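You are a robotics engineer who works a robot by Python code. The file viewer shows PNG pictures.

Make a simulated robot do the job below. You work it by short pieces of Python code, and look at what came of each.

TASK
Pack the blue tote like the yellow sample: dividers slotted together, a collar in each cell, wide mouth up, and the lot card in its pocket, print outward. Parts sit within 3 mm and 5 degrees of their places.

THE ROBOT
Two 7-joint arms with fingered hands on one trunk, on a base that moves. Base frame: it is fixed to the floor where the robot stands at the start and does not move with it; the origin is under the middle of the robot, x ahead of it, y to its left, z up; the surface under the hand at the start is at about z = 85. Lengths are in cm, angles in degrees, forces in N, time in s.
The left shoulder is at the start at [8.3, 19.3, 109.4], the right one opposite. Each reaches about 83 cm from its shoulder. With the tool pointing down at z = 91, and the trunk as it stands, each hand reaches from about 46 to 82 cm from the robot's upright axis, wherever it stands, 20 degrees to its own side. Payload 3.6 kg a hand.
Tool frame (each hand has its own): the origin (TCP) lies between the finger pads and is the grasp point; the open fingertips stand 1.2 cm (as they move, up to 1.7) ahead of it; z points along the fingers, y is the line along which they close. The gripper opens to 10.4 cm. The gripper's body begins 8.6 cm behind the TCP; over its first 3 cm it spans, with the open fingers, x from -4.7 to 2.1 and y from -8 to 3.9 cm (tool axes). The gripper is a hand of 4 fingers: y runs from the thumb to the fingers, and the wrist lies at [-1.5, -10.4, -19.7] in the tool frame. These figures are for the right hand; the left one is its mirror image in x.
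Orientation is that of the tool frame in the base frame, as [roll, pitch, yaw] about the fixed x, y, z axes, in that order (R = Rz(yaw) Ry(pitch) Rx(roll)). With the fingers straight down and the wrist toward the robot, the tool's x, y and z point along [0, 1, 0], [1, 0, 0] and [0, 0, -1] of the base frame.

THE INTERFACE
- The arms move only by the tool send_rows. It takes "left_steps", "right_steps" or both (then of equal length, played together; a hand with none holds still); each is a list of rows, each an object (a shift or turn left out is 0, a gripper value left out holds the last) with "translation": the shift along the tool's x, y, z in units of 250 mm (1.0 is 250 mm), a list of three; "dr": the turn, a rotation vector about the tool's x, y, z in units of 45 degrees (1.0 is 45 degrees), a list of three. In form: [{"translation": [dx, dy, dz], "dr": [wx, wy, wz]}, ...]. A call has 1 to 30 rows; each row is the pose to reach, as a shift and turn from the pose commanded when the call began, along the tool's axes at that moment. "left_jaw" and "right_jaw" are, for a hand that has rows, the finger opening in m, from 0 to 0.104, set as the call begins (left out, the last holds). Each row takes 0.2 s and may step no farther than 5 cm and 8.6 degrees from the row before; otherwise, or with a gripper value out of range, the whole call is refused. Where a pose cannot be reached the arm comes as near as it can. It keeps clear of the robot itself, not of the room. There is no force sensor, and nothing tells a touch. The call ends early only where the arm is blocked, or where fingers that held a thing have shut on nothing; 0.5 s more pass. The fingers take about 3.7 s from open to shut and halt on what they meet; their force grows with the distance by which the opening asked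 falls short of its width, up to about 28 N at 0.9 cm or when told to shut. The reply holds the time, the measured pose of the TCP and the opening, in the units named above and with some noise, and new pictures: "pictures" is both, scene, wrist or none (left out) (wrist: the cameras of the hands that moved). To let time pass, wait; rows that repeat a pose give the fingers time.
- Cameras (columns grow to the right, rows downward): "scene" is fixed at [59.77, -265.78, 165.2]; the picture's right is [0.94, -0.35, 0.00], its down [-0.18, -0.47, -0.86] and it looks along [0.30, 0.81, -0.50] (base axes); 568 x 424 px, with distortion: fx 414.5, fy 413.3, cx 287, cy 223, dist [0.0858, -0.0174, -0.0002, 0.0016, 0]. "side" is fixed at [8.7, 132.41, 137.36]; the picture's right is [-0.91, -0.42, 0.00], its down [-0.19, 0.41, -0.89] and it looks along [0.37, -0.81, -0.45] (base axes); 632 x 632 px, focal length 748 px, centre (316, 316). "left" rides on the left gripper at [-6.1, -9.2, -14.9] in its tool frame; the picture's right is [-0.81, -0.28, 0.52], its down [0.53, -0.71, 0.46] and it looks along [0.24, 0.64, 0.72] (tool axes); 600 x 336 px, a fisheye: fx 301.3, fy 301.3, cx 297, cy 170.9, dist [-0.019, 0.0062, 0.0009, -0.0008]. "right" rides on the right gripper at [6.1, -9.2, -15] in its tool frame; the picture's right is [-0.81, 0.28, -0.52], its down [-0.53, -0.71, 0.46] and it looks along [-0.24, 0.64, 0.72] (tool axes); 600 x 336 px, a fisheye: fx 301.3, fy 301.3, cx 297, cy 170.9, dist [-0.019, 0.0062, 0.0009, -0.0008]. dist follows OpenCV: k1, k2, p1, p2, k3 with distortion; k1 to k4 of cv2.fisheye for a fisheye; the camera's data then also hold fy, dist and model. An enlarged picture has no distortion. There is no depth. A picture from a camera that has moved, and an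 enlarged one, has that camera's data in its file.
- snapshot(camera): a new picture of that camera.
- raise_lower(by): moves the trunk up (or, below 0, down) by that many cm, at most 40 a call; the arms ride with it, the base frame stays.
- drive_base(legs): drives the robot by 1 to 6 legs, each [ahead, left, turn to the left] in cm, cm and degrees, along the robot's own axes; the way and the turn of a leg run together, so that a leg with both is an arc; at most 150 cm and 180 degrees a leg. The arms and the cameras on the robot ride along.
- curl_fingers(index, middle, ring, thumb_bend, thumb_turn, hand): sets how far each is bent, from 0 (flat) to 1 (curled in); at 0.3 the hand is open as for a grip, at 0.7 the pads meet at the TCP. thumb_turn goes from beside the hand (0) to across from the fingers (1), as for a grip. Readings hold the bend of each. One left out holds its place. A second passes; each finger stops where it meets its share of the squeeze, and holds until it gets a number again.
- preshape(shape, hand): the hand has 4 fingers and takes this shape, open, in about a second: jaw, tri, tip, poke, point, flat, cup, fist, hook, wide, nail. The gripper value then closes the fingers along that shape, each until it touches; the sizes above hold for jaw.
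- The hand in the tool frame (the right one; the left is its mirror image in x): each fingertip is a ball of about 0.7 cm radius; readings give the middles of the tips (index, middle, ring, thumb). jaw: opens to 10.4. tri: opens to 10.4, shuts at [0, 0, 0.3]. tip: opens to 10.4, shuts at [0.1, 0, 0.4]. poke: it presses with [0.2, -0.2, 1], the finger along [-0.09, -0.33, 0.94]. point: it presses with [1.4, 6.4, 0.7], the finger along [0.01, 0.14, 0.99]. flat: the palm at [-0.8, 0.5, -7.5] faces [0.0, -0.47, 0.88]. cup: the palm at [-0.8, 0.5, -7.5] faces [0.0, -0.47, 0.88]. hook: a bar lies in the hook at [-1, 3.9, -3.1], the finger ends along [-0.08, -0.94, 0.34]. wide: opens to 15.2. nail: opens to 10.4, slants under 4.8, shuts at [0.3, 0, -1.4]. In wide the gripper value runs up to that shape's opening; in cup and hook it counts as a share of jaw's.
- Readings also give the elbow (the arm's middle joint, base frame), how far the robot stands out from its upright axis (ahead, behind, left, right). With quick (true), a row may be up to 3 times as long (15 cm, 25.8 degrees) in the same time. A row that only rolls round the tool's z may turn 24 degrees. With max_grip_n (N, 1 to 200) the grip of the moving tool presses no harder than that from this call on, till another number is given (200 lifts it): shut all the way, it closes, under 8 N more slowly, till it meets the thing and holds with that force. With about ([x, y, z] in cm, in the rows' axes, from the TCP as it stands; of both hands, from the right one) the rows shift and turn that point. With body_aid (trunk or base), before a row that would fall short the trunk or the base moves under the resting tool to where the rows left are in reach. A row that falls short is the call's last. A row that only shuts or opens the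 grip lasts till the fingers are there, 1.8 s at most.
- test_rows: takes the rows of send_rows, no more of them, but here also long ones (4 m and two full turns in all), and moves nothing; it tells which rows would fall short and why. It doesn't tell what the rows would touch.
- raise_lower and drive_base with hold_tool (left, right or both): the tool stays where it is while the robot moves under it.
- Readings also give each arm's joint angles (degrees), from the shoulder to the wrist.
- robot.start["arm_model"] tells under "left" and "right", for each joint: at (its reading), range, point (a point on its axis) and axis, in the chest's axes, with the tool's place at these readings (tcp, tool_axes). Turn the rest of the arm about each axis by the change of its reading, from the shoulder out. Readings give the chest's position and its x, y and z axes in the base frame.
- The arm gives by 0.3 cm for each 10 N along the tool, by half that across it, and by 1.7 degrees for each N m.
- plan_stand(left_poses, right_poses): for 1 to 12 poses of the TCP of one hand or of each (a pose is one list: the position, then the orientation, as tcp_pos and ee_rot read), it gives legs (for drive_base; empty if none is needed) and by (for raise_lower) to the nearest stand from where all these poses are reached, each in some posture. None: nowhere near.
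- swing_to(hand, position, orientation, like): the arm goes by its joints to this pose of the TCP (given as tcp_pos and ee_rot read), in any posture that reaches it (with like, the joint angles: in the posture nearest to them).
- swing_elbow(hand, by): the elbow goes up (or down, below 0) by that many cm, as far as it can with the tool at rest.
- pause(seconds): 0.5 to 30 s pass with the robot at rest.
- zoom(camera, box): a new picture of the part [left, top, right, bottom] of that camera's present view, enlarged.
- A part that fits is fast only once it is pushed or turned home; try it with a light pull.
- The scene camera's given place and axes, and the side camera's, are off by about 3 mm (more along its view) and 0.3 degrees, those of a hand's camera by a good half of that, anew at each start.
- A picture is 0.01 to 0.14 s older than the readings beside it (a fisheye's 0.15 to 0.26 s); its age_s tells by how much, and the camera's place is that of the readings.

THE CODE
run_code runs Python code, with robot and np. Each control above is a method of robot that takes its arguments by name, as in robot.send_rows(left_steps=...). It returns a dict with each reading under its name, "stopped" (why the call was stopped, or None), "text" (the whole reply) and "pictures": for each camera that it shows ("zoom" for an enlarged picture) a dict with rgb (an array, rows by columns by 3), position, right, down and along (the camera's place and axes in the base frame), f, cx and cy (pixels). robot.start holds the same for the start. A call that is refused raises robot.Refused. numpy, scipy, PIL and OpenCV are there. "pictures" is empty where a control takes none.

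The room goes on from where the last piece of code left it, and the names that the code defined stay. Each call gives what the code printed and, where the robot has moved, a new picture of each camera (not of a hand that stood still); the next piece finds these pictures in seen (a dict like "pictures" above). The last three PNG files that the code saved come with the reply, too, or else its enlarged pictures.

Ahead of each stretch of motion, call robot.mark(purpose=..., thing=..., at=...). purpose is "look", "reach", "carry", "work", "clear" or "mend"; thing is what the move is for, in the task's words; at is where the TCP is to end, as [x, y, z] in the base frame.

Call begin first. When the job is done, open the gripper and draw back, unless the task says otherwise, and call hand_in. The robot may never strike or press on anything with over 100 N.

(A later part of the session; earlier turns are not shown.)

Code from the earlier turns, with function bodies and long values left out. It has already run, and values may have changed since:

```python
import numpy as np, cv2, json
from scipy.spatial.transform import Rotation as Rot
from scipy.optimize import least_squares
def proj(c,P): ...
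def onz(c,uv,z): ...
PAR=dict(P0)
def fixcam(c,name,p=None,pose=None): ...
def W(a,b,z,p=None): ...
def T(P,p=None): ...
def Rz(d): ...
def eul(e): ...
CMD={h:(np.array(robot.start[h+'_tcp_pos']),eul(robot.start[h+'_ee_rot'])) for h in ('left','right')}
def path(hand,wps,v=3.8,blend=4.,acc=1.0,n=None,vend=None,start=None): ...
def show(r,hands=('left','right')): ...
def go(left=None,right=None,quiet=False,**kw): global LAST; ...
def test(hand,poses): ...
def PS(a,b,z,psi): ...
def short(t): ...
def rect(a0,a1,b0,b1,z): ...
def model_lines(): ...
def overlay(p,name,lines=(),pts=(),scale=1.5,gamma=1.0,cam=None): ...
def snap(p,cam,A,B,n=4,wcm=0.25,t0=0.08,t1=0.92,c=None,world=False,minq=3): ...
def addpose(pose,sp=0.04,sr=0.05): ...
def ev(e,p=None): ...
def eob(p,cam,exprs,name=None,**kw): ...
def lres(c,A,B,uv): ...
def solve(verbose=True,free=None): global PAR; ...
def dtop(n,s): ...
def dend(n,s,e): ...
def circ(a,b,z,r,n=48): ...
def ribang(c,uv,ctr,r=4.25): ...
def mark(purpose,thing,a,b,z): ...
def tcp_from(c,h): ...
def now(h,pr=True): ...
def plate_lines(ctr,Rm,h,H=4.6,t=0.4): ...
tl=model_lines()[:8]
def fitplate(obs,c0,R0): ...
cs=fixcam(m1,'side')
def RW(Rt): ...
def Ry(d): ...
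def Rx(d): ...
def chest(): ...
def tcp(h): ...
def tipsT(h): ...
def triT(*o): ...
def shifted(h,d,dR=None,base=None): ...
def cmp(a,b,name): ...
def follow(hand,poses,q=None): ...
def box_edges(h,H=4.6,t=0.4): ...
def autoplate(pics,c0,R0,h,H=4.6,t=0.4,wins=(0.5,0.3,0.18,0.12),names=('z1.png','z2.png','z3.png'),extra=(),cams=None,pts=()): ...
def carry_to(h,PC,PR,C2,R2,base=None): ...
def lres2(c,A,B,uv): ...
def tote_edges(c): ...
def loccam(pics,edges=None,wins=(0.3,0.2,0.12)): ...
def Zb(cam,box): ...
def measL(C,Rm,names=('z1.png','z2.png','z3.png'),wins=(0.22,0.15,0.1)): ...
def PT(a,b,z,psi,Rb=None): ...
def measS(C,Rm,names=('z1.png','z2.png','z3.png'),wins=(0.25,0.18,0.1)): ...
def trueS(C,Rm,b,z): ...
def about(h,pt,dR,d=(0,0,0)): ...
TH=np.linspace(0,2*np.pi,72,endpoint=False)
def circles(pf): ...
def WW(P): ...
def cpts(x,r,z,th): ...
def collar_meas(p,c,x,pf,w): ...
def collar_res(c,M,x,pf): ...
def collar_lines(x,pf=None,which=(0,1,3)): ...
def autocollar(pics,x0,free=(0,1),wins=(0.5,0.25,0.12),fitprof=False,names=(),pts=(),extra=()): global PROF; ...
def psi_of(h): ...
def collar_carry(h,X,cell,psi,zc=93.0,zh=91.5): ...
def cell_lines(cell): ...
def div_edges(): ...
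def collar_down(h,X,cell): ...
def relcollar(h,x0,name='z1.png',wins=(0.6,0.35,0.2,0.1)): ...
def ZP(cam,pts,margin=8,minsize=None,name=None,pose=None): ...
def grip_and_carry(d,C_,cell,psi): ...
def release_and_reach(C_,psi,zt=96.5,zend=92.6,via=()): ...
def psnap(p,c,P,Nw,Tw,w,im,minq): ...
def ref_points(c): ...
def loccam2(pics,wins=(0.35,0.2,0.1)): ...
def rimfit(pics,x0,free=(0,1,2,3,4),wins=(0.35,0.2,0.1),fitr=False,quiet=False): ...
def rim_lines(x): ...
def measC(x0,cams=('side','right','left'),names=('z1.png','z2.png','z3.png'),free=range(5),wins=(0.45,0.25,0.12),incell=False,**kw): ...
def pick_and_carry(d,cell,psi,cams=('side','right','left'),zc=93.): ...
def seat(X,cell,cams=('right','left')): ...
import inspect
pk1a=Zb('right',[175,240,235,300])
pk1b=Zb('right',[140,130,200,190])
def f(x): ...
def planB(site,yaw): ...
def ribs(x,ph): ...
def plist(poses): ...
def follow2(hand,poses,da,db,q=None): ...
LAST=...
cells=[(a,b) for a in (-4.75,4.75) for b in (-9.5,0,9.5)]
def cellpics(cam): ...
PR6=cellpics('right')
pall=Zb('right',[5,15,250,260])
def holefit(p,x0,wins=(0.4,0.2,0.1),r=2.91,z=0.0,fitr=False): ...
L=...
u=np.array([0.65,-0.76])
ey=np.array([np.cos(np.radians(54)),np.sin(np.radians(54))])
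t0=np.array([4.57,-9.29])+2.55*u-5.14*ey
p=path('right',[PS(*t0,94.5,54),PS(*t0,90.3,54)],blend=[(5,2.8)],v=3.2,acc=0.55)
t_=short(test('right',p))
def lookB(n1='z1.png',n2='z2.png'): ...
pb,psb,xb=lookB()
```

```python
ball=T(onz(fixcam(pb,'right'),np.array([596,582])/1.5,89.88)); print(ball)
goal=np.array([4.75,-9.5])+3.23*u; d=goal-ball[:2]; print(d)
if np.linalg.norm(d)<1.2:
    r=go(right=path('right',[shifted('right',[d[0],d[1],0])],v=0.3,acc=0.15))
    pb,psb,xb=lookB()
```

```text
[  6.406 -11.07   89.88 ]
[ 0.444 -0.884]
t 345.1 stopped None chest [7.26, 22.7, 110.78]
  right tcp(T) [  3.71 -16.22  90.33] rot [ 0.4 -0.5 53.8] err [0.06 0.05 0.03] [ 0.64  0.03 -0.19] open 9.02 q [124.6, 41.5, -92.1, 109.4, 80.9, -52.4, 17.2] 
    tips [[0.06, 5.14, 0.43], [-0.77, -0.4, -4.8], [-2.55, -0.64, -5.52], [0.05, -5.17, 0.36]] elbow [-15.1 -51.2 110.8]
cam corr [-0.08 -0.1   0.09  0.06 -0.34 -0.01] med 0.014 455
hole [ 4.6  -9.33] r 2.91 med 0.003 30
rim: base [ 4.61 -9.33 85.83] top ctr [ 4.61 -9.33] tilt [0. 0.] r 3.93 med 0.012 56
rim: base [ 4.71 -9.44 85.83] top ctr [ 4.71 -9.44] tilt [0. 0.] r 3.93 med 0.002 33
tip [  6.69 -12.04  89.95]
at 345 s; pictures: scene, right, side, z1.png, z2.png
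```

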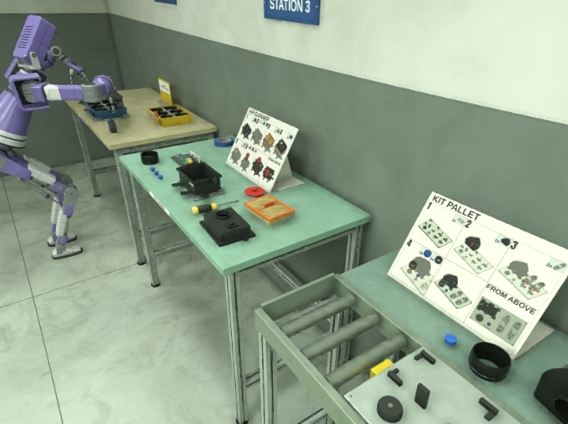

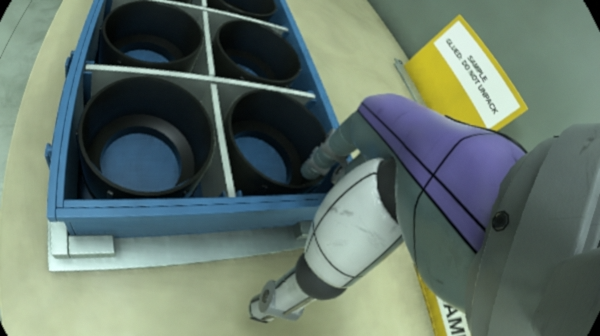

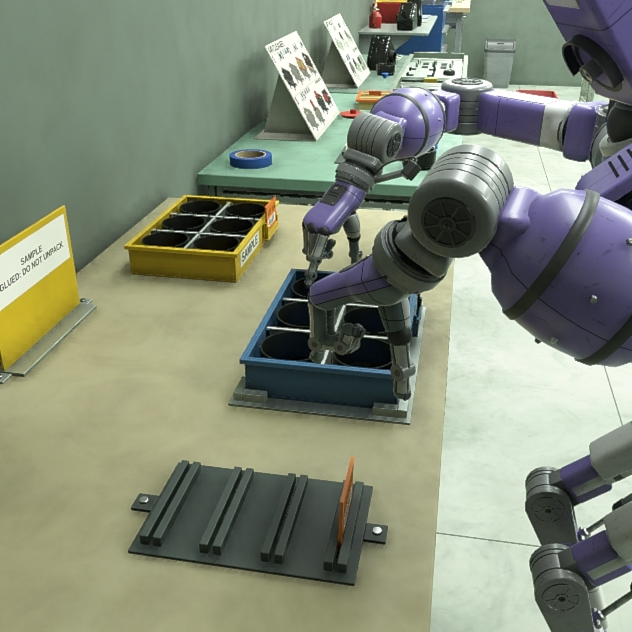

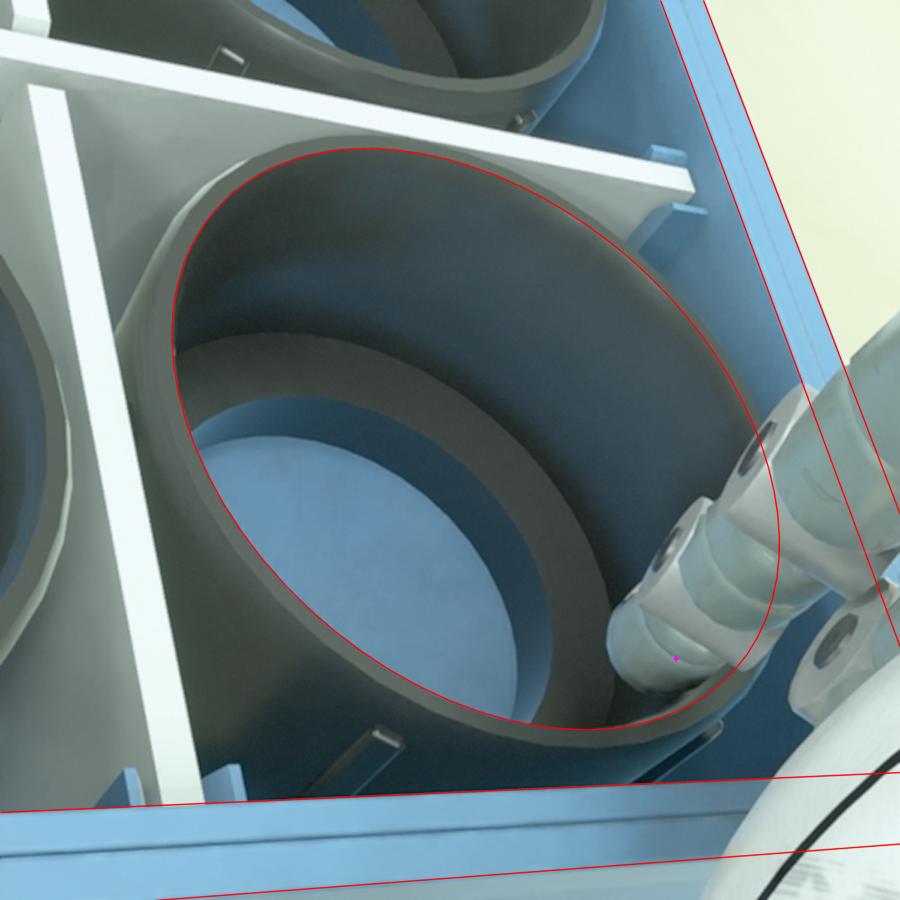

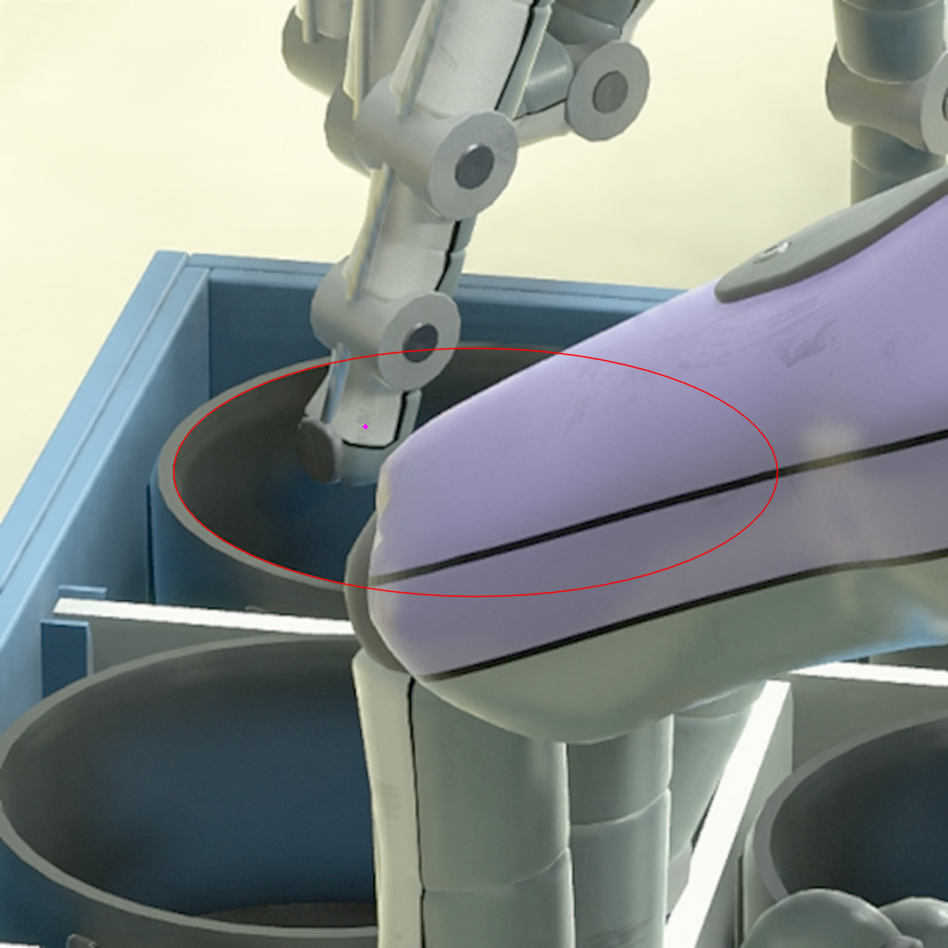

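```python
import time
time.sleep(0.6)
pb,psb,xb=lookB(); print(pb.get('age_s'),psb.get('age_s'))
x=rimfit([pb,psb],xb,free=range(5),wins=(0.2,0.1))
```

```text
cam corr [-0.08 -0.1   0.09  0.06 -0.35  0.  ] med 0.016 453
hole [ 4.59 -9.33] r 2.91 med 0.003 30
rim: base [ 4.61 -9.33 85.83] top ctr [ 4.61 -9.33] tilt [0. 0.] r 3.93 med 0.016 58
rim: base [ 4.71 -9.43 85.83] top ctr [ 4.71 -9.43] tilt [0. 0.] r 3.93 med 0.002 32
tip [  6.69 -12.04  89.95]
0.173 0.046
rim: base [ 4.79 -9.21 85.83] top ctr [ 4.67 -9.26] tilt [ 0.6 -1.4] r 3.93 med 0.013 87
at 345 s; pictures: z1.png, z2.png
```

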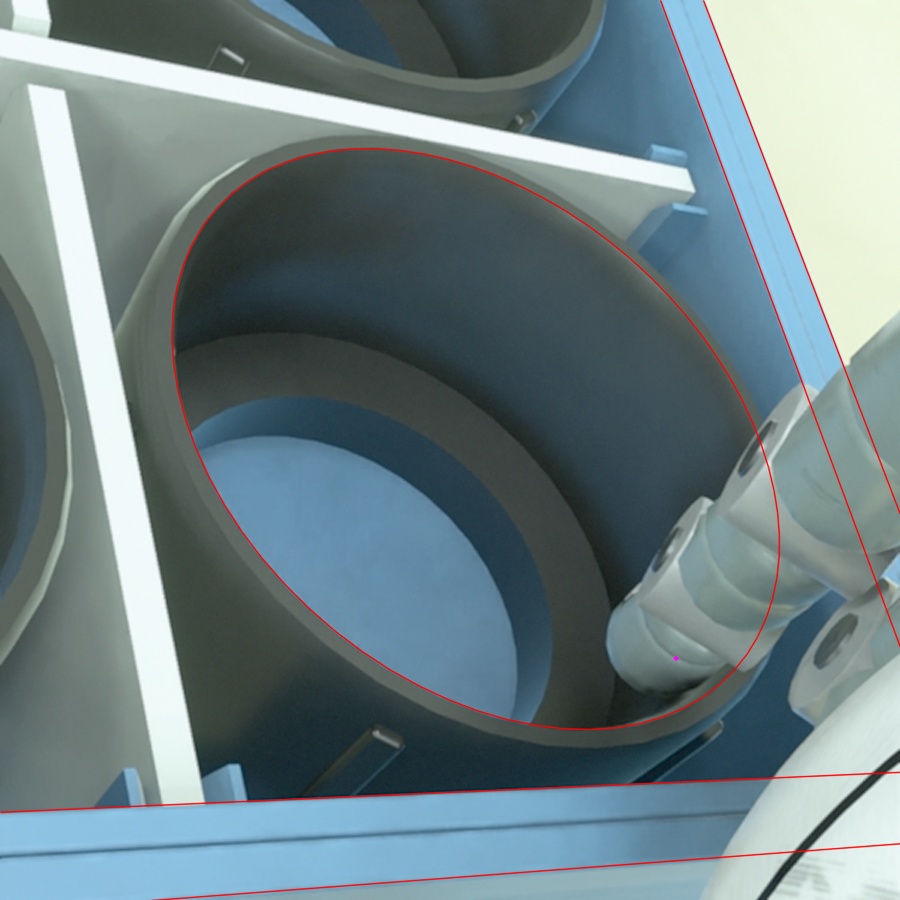

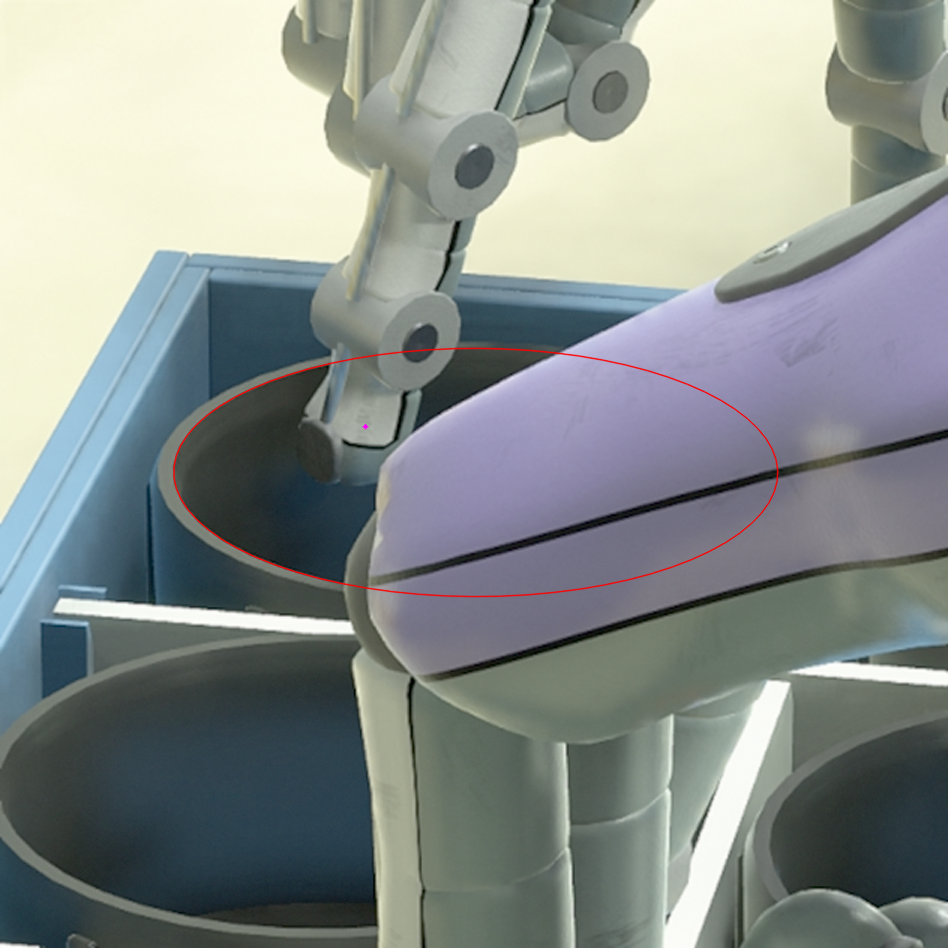

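```python
def rest():
    global LAST
    LAST=robot.pause(seconds=0.5)
rest(); pb,psb,xb=lookB()
x=rimfit([pb,psb],xb,free=range(5),wins=(0.2,0.1))
```

```text
cam corr [ 0.05 -0.04  0.15  0.06 -0.33 -0.01] med 0.016 457
hole [ 4.7  -9.43] r 2.91 med 0.003 30
rim: base [ 4.72 -9.43 85.83] top ctr [ 4.72 -9.43] tilt [0. 0.] r 3.93 med 0.012 50
rim: base [ 4.71 -9.44 85.83] top ctr [ 4.71 -9.44] tilt [0. 0.] r 3.93 med 0.001 31
tip [  6.68 -12.02  89.93]
rim: base [ 4.64 -9.21 85.84] top ctr [ 4.71 -9.36] tilt [1.9 0.8] r 3.93 med 0.019 85
at 346 s; pictures: scene, side, z1.png, z2.png
```

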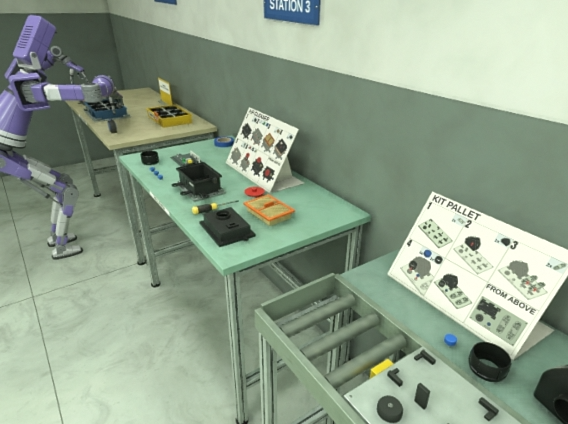

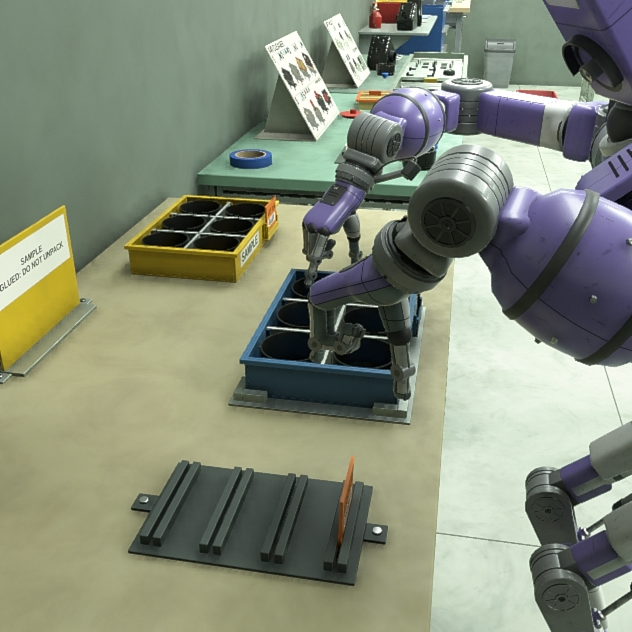

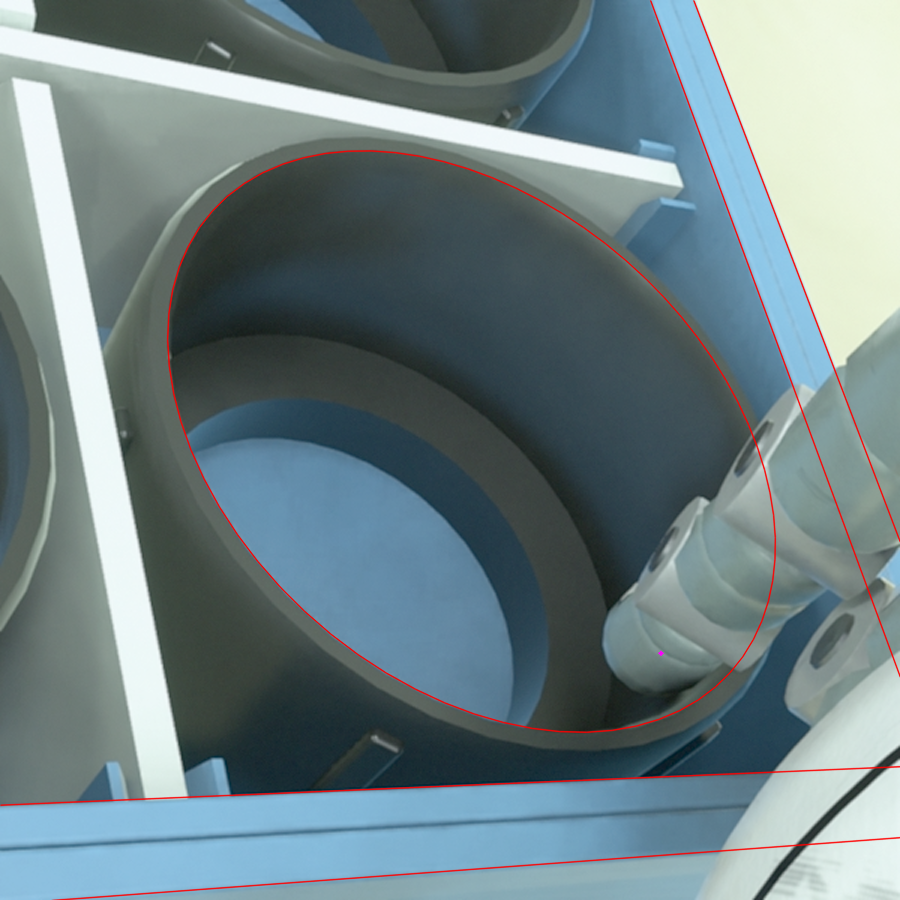

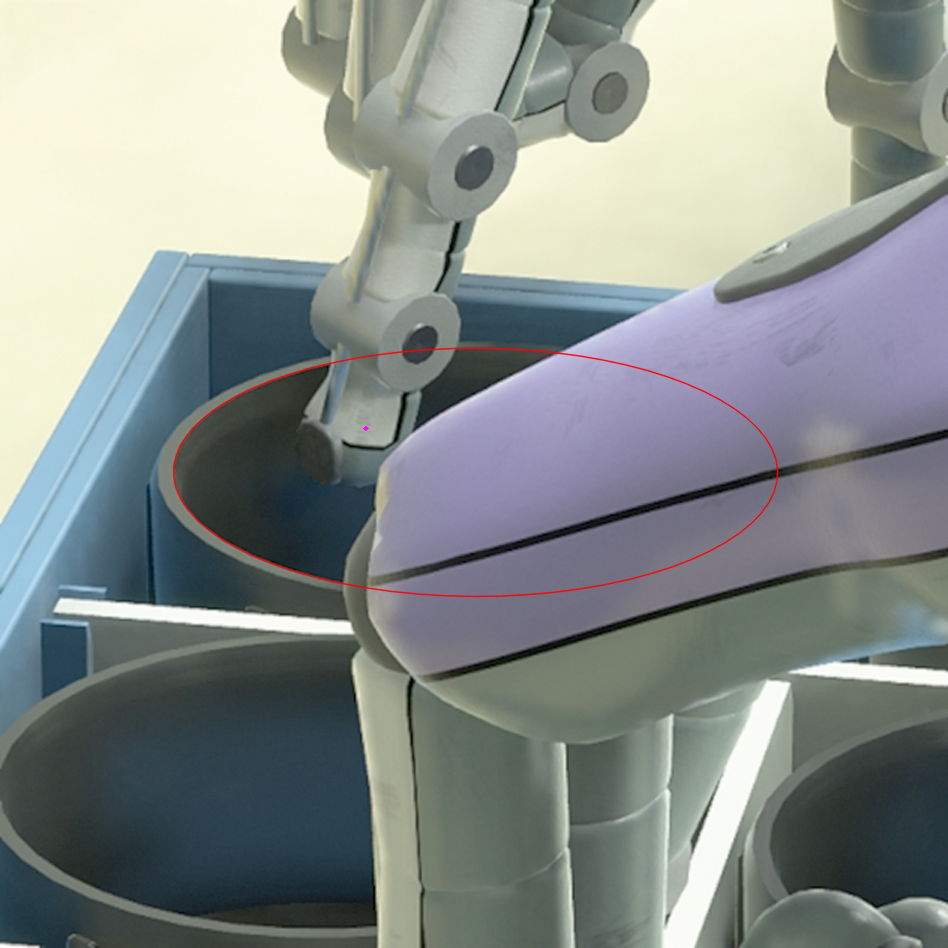

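```python
pr=path('right',[shifted('right',[-0.7*u[0],-0.7*u[1],0.5]),shifted('right',[-0.7*u[0],-0.7*u[1],4]),PS(9.5,-18,103,54)],blend=[0.4,(1.8,4)],v=3.6,acc=0.6)
t_=short(test('right',pr)); print(len(pr),t_)
mark('clear','collar',9.5,-18,103)
r=go(right=pr)
if not r['stopped']:
    mark('reach','lot card',-6.6,36,90.9)
    r=robot.drive_base(legs=[[-10,-8,0]],hold_tool='left'); LAST=r; print(r['text'][-500:]); show(r)
```

```text
10 every row is in reach
t 347.9 stopped None chest [7.26, 22.69, 110.8]
  right tcp(T) [  9.53 -18.11 102.88] rot [ 0.4 -0.5 53.8] err [ 0.03 -0.11 -0.12] [ 0.64  0.03 -0.19] open 9.02 q [134.0, 36.1, -83.3, 89.6, 98.9, -65.8, 1.0] 
    tips [[0.06, 5.14, 0.43], [-0.77, -0.4, -4.8], [-2.55, -0.64, -5.52], [0.05, -5.17, 0.36]] elbow [-14.3 -48.8 115. ]
ght_bend: [0.35, 0.93, 0.95, 0.36, 0.98]
right_fingertips: [[0.06, 5.14, 0.43], [-0.77, -0.4, -4.8], [-2.55, -0.64, -5.52], [0.05, -5.17, 0.36]]
right_joint angles: [135.6, 36.0, -84.6, 89.3, 100.1, -65.5, 0.8]
right_elbow: [35.04, -14.9, 115.48]
trunk travel left (down, up): [-32.5, 21.1]
robot x, y, heading: [-6.72, 11.44, 13.7]
stands out: [63.5, 27.9, 64.7, 42.0]
chest position: [-0.27, 13.0, 110.52]
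chest axes: [[0.815, 0.1972, -0.5448], [-0.2354, 0.9719, -0.0002], [0.5295, 0.1284, 0.8385]]
t 351.1 stopped None chest [-0.27, 13.0, 110.52]
  left tcp(T) [ -6.41  30.39 100.03] rot [  0.1  -0.2 -29.6] err [0.19 0.39 0.03] [-0.01 -0.22  0.41] open 8.78 q [-16.9, 101.7, 59.8, 68.3, 118.1, -73.1, -42.3] 
    tips [[0.02, 5.18, 0.4], [0.91, -0.4, -4.73], [2.54, -0.68, -5.61], [0.01, -5.35, 0.35]] elbow [-41.9  28.4 113.9]
  right tcp(T) [ -0.18 -25.46 102.69] rot [ 0.3 -0.3 54.1] err [-9.68 -7.46 -0.31] [0.42 0.07 0.11] open 9.02 q [135.6, 36.0, -84.6, 89.3, 100.1, -65.5, 0.8] 
    tips [[0.06, 5.14, 0.43], [-0.77, -0.4, -4.8], [-2.55, -0.64, -5.52], [0.05, -5.17, 0.36]] elbow [-23.8 -56.4 115.5]
at 351 s; pictures: scene, right, left, side
```

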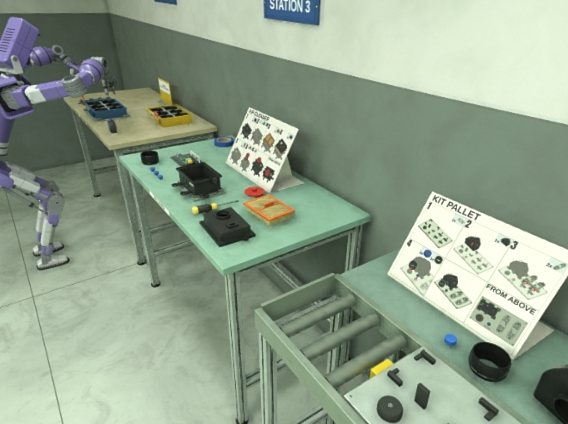

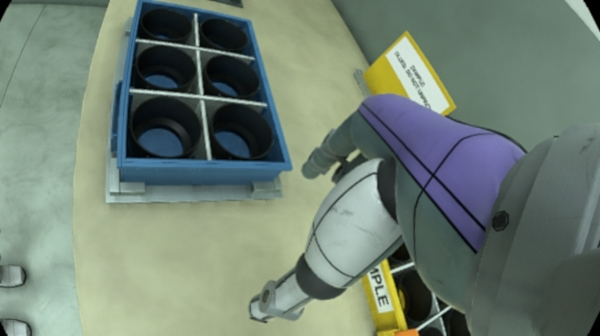

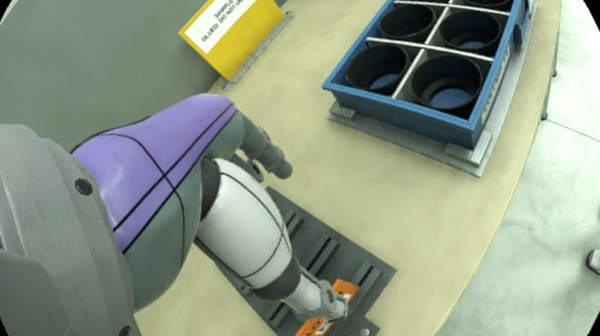

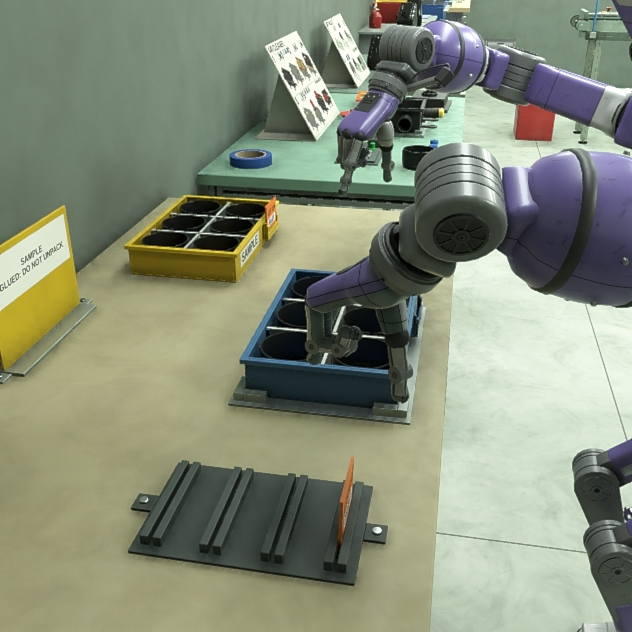

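```python
rest()
rs=[robot.snapshot(camera='scene') for _ in range(5)]
for h in ('left','right'):
    P=np.mean([r_[h+'_tcp_pos'] for r_ in rs],0); Rm=Rot.from_matrix([eul(r_[h+'_ee_rot']) for r_ in rs]).mean().as_matrix()
    CMD[h]=(P,Rm); print(h,T(P).round(2),np.std([r_[h+'_tcp_pos'] for r_ in rs],0).round(2))
    print(robot.test_rows(**{h+'_steps':[{'translation':[0,0,0],'dr':[0,0,0]}]})['text'][-150:]); print([(P+Rm@np.array(t)).round(2) for t in LAST[h+'_fingertips']])
pk2=ZP('right',[[-10.6,-12.5,86.5],[-10.6,-3,86.5],[-10.6,-12.5,91.5],[-10.6,-3,91.5]],6)
loccam2([pk2,Zb('right',[100,0,300,200]),Zb('right',[100,90,210,200]),Zb('right',[120,0,230,110])],wins=(0.5,0.35,0.2,0.1))
overlay(pk2,'z1.png',tl,gamma=0.7)
cs=ZP('side',[[-6.6,32.5,85.4],[-6.6,39.5,85.4],[-6.6,32.5,91.7],[-6.6,39.5,91.7]],10); cl=ZP('left',[[-6.6,32.5,85.4],[-6.6,39.5,85.4],[-6.6,32.5,91.7],[-6.6,39.5,91.7]],10)
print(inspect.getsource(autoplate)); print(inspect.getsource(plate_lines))
overlay(cs,'z2.png'); overlay(cl,'z3.png')
```

```text
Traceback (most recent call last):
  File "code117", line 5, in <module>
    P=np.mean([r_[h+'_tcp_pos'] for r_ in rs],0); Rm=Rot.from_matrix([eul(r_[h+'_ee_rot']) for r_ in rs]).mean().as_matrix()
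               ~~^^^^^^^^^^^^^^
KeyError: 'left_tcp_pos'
at 352 s; pictures: scene, side
```

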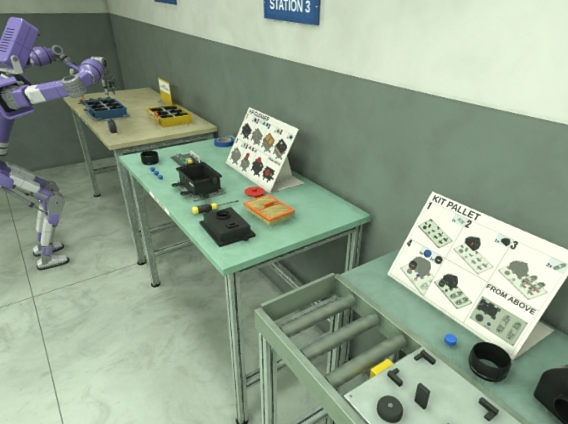

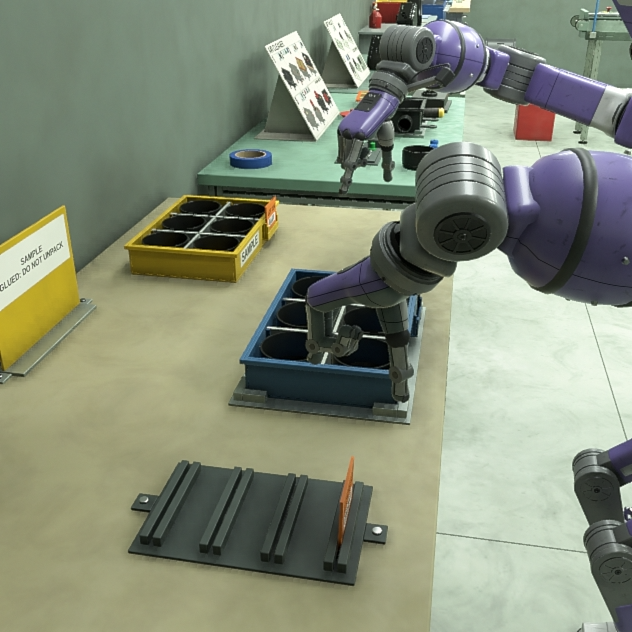

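```python
rs=[r,LAST]
for h in ('left','right'):
    P=np.mean([r_[h+'_tcp_pos'] for r_ in rs],0); Rm=Rot.from_matrix([eul(r_[h+'_ee_rot']) for r_ in rs]).mean().as_matrix()
    CMD[h]=(P,Rm); print(h,T(P).round(2),np.std([r_[h+'_tcp_pos'] for r_ in rs],0).round(2))
    print(robot.test_rows(**{h+'_steps':[{'translation':[0,0,0],'dr':[0,0,0]}]})['text'][-150:]); print([(P+Rm@np.array(t)).round(2) for t in LAST[h+'_fingertips']])
pk2=ZP('right',[[-10.6,-12.5,86.5],[-10.6,-3,86.5],[-10.6,-12.5,91.5],[-10.6,-3,91.5]],6)
loccam2([pk2,Zb('right',[100,0,300,200]),Zb('right',[100,90,210,200]),Zb('right',[120,0,230,110])],wins=(0.5,0.35,0.2,0.1))
overlay(pk2,'z1.png',tl,gamma=0.7)
cs=ZP('side',[[-6.6,32.5,85.4],[-6.6,39.5,85.4],[-6.6,32.5,91.7],[-6.6,39.5,91.7]],10); cl=ZP('left',[[-6.6,32.5,85.4],[-6.6,39.5,85.4],[-6.6,32.5,91.7],[-6.6,39.5,91.7]],10)
overlay(cs,'z2.png'); overlay(cl,'z3.png')
```

```text
left [ -6.43  30.37 100.05] [0.02 0.02 0.02]
n reach
left fingertips at the last pose, as now bent (base frame): [[36.3, 72.1, 99.8], [31.1, 74.5, 104.9], [31.2, 76.1, 105.8], [26.2, 74.9, 99.8]]
[array([36.22, 72.09, 99.67]), array([ 31.07,  74.46, 104.78]), array([ 31.25,  76.11, 105.66]), array([26.09, 74.95, 99.68])]
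right [ -0.2  -25.47 102.71] [0.02 0.02 0.02]
each
right fingertips at the last pose, as now bent (base frame): [[52.5, 25.5, 102.4], [51.2, 20.0, 107.5], [52.6, 19.1, 108.2], [48.6, 15.9, 102.4]]
[array([ 52.47,  25.52, 102.31]), array([ 51.17,  20.04, 107.5 ]), array([ 52.73,  19.14, 108.21]), array([ 48.6 ,  15.96, 102.32])]
cam corr [ 0.01 -0.01  0.14 -0.01 -0.2   0.09] med 0.012 479
at 352 s; pictures: scene, side, z1.png, z2.png, z3.png
```

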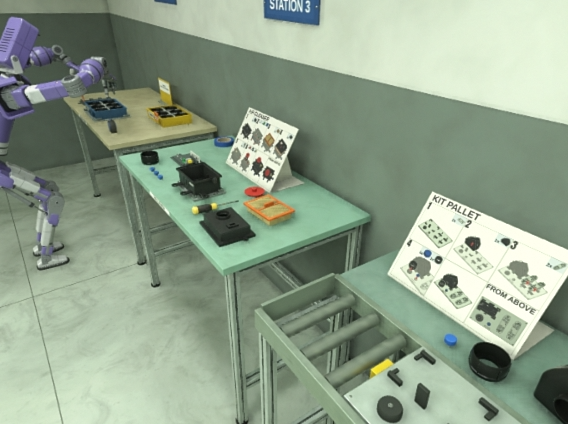

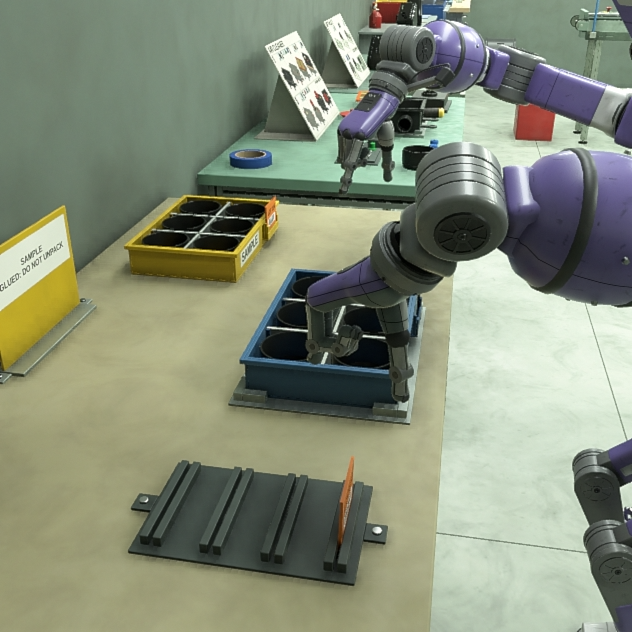

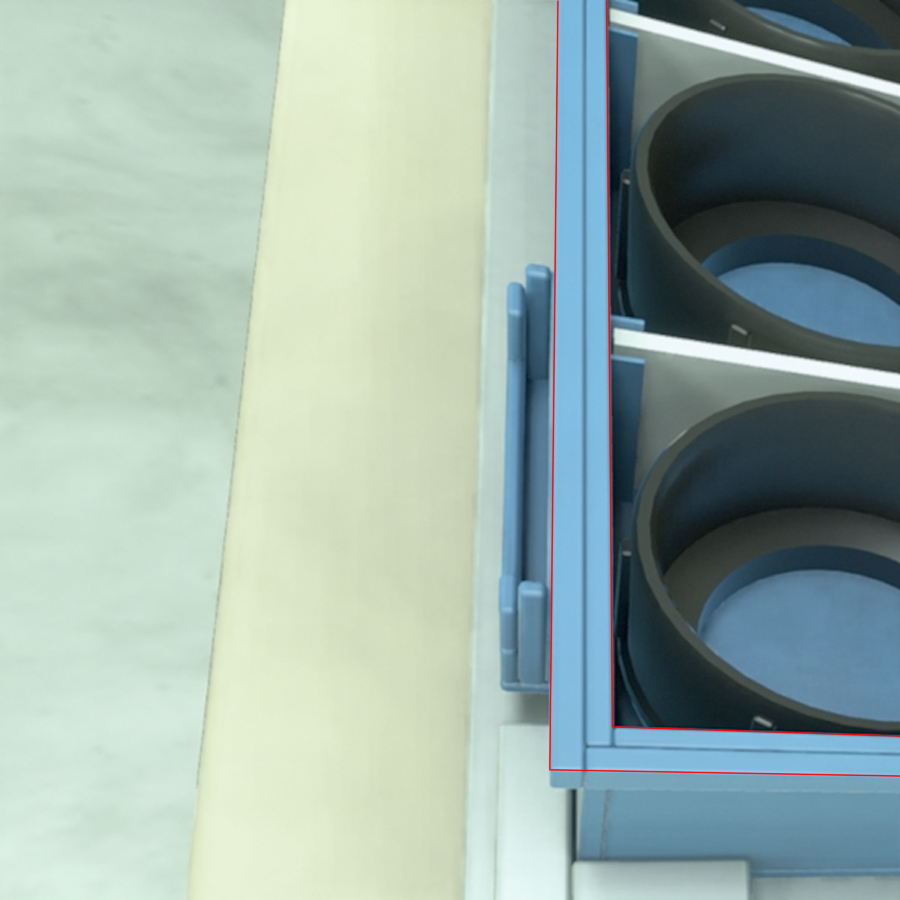

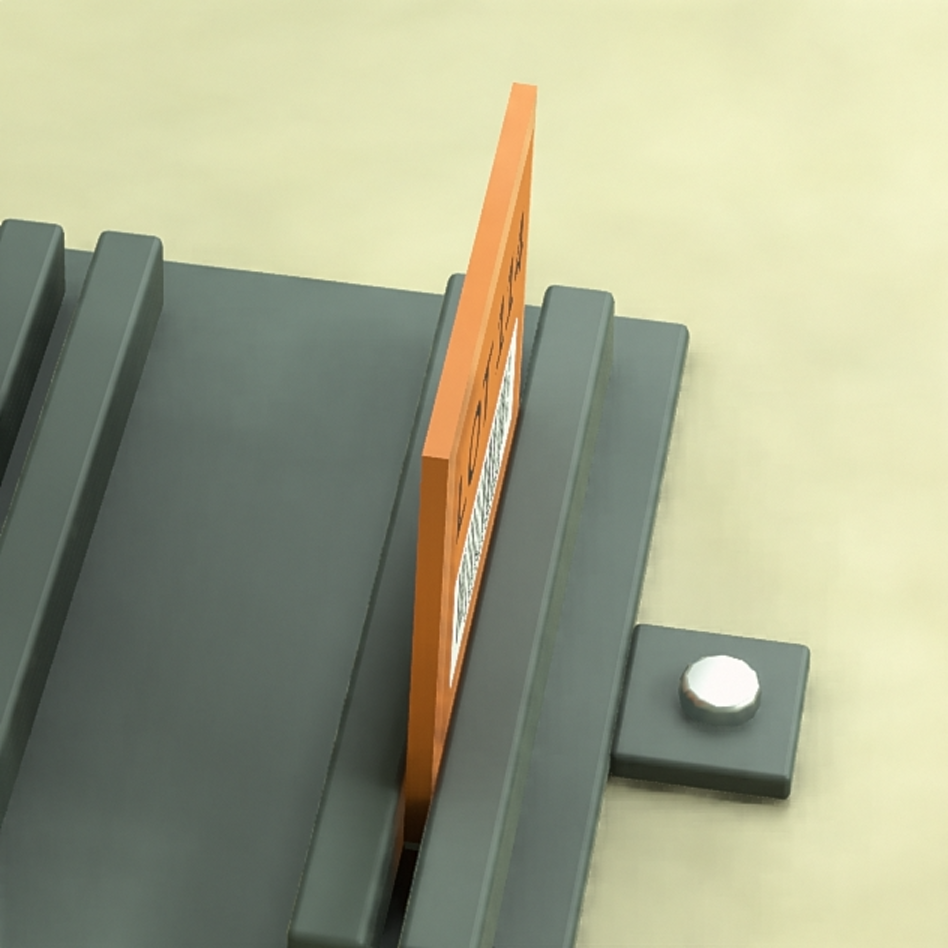

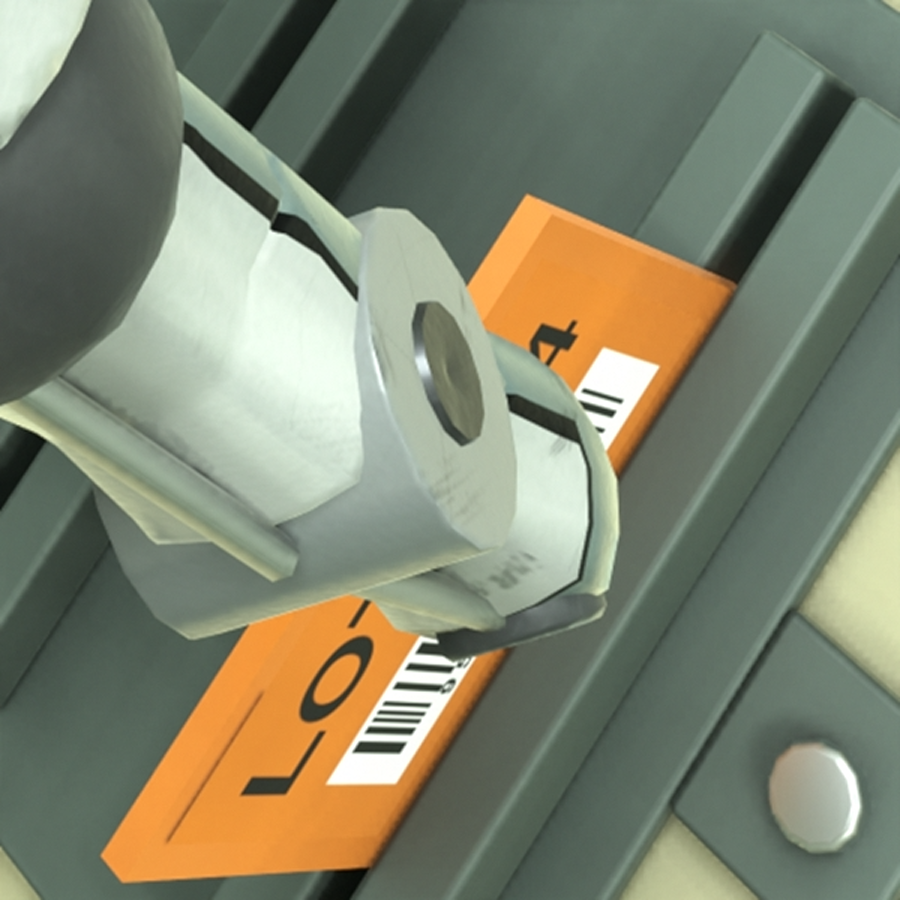

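```python
CMD['left']=(CMD['left'][0]+[0.03,0,0.12],CMD['left'][1])
loccam2([cl,Zb('left',[310,0,540,200]),Zb('left',[320,0,460,140]),Zb('left',[400,0,540,150])],wins=(0.5,0.35,0.2,0.1))
for nm,u_,v_ in (('-b back',(514,82),(527,194)),('-b front',(537,85),(547,214)),('+b back',(423,457),(101,857)),('+b front',(448,459),(123,882))): print(nm,triT((cs,u_),(cl,v_)))
for z in (85.3,85.4,85.5): print('bottom',T(onz(fixcam(cs,'side'),np.array([402,843])/1.5,z)))
for nm,p_,u_,v_ in (('post+b',pk1b,(500,272),(538,270)),('post-b',pk1a,(573,482),(532,589)),('fp+b out',pk1b,(392,333),(516,286)),('fp+b in',pk1b,(428,460),(515,313)),('fp-b in',pk1a,(404,395),(508,581)),('fp-b out',pk1a,(450,562),(507,612))): print(nm,triT((p_,u_),(pk2,v_)))
c2=fixcam(pk2,'right')
for uv,z in (((526,272),90.3),((550,272),90.3),((519,590),90.3),((545,590),90.3),((525,300),89.7),((507,300),89.7),((517,595),89.7),((499,595),89.7),((538,379),87.0),((538,379),86.8)): print(uv,T(onz(c2,np.array(uv)/1.5,z)).round(2))
print(T(c2['position']))
```

```text
cam corr [-0.16  0.08 -0.07 -0.08  0.08  0.04] med 0.011 541
-b back (array([-6.51, 32.59, 91.66]), array([0.02, 0.02]))
-b front (array([-6.8 , 32.61, 91.68]), array([0.02, 0.02]))
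+b back (array([-6.51, 39.6 , 91.65]), array([0.03, 0.03]))
+b front (array([-6.8 , 39.59, 91.65]), array([0.04, 0.04]))
bottom [-6.24  39.024 85.3  ]
bottom [-6.255 39.127 85.4  ]
bottom [-6.271 39.23  85.5  ]
post+b (array([-10.45,  -3.14,  90.27]), array([0.01, 0.01]))
post-b (array([-10.45, -10.83,  90.27]), array([0.02, 0.02]))
fp+b out (array([-10.81,  -3.05,  89.61]), array([0., 0.]))
fp+b in (array([-10.82,  -3.77,  89.61]), array([0., 0.]))
fp-b in (array([-10.8 , -10.18,  89.55]), array([0.03, 0.03]))
fp-b out (array([-10.82, -10.91,  89.59]), array([0.02, 0.02]))
(526, 272) [-10.65  -3.29  90.3 ]
(550, 272) [-10.25  -3.18  90.3 ]
(519, 590) [-10.66 -10.9   90.3 ]
(545, 590) [-10.27 -10.86  90.3 ]
(525, 300) [-10.66  -3.47  89.7 ]
(507, 300) [-10.96  -3.55  89.7 ]
(517, 595) [-10.69 -10.61  89.7 ]
(499, 595) [-10.96 -10.63  89.7 ]
(538, 379) [-10.43  -3.16  87.  ]
(538, 379) [-10.43  -2.99  86.8 ]
[-10.345 -29.339 117.611]
at 352 s; pictures: 868_zoom.png, 869_zoom.png, 870_zoom.png
```

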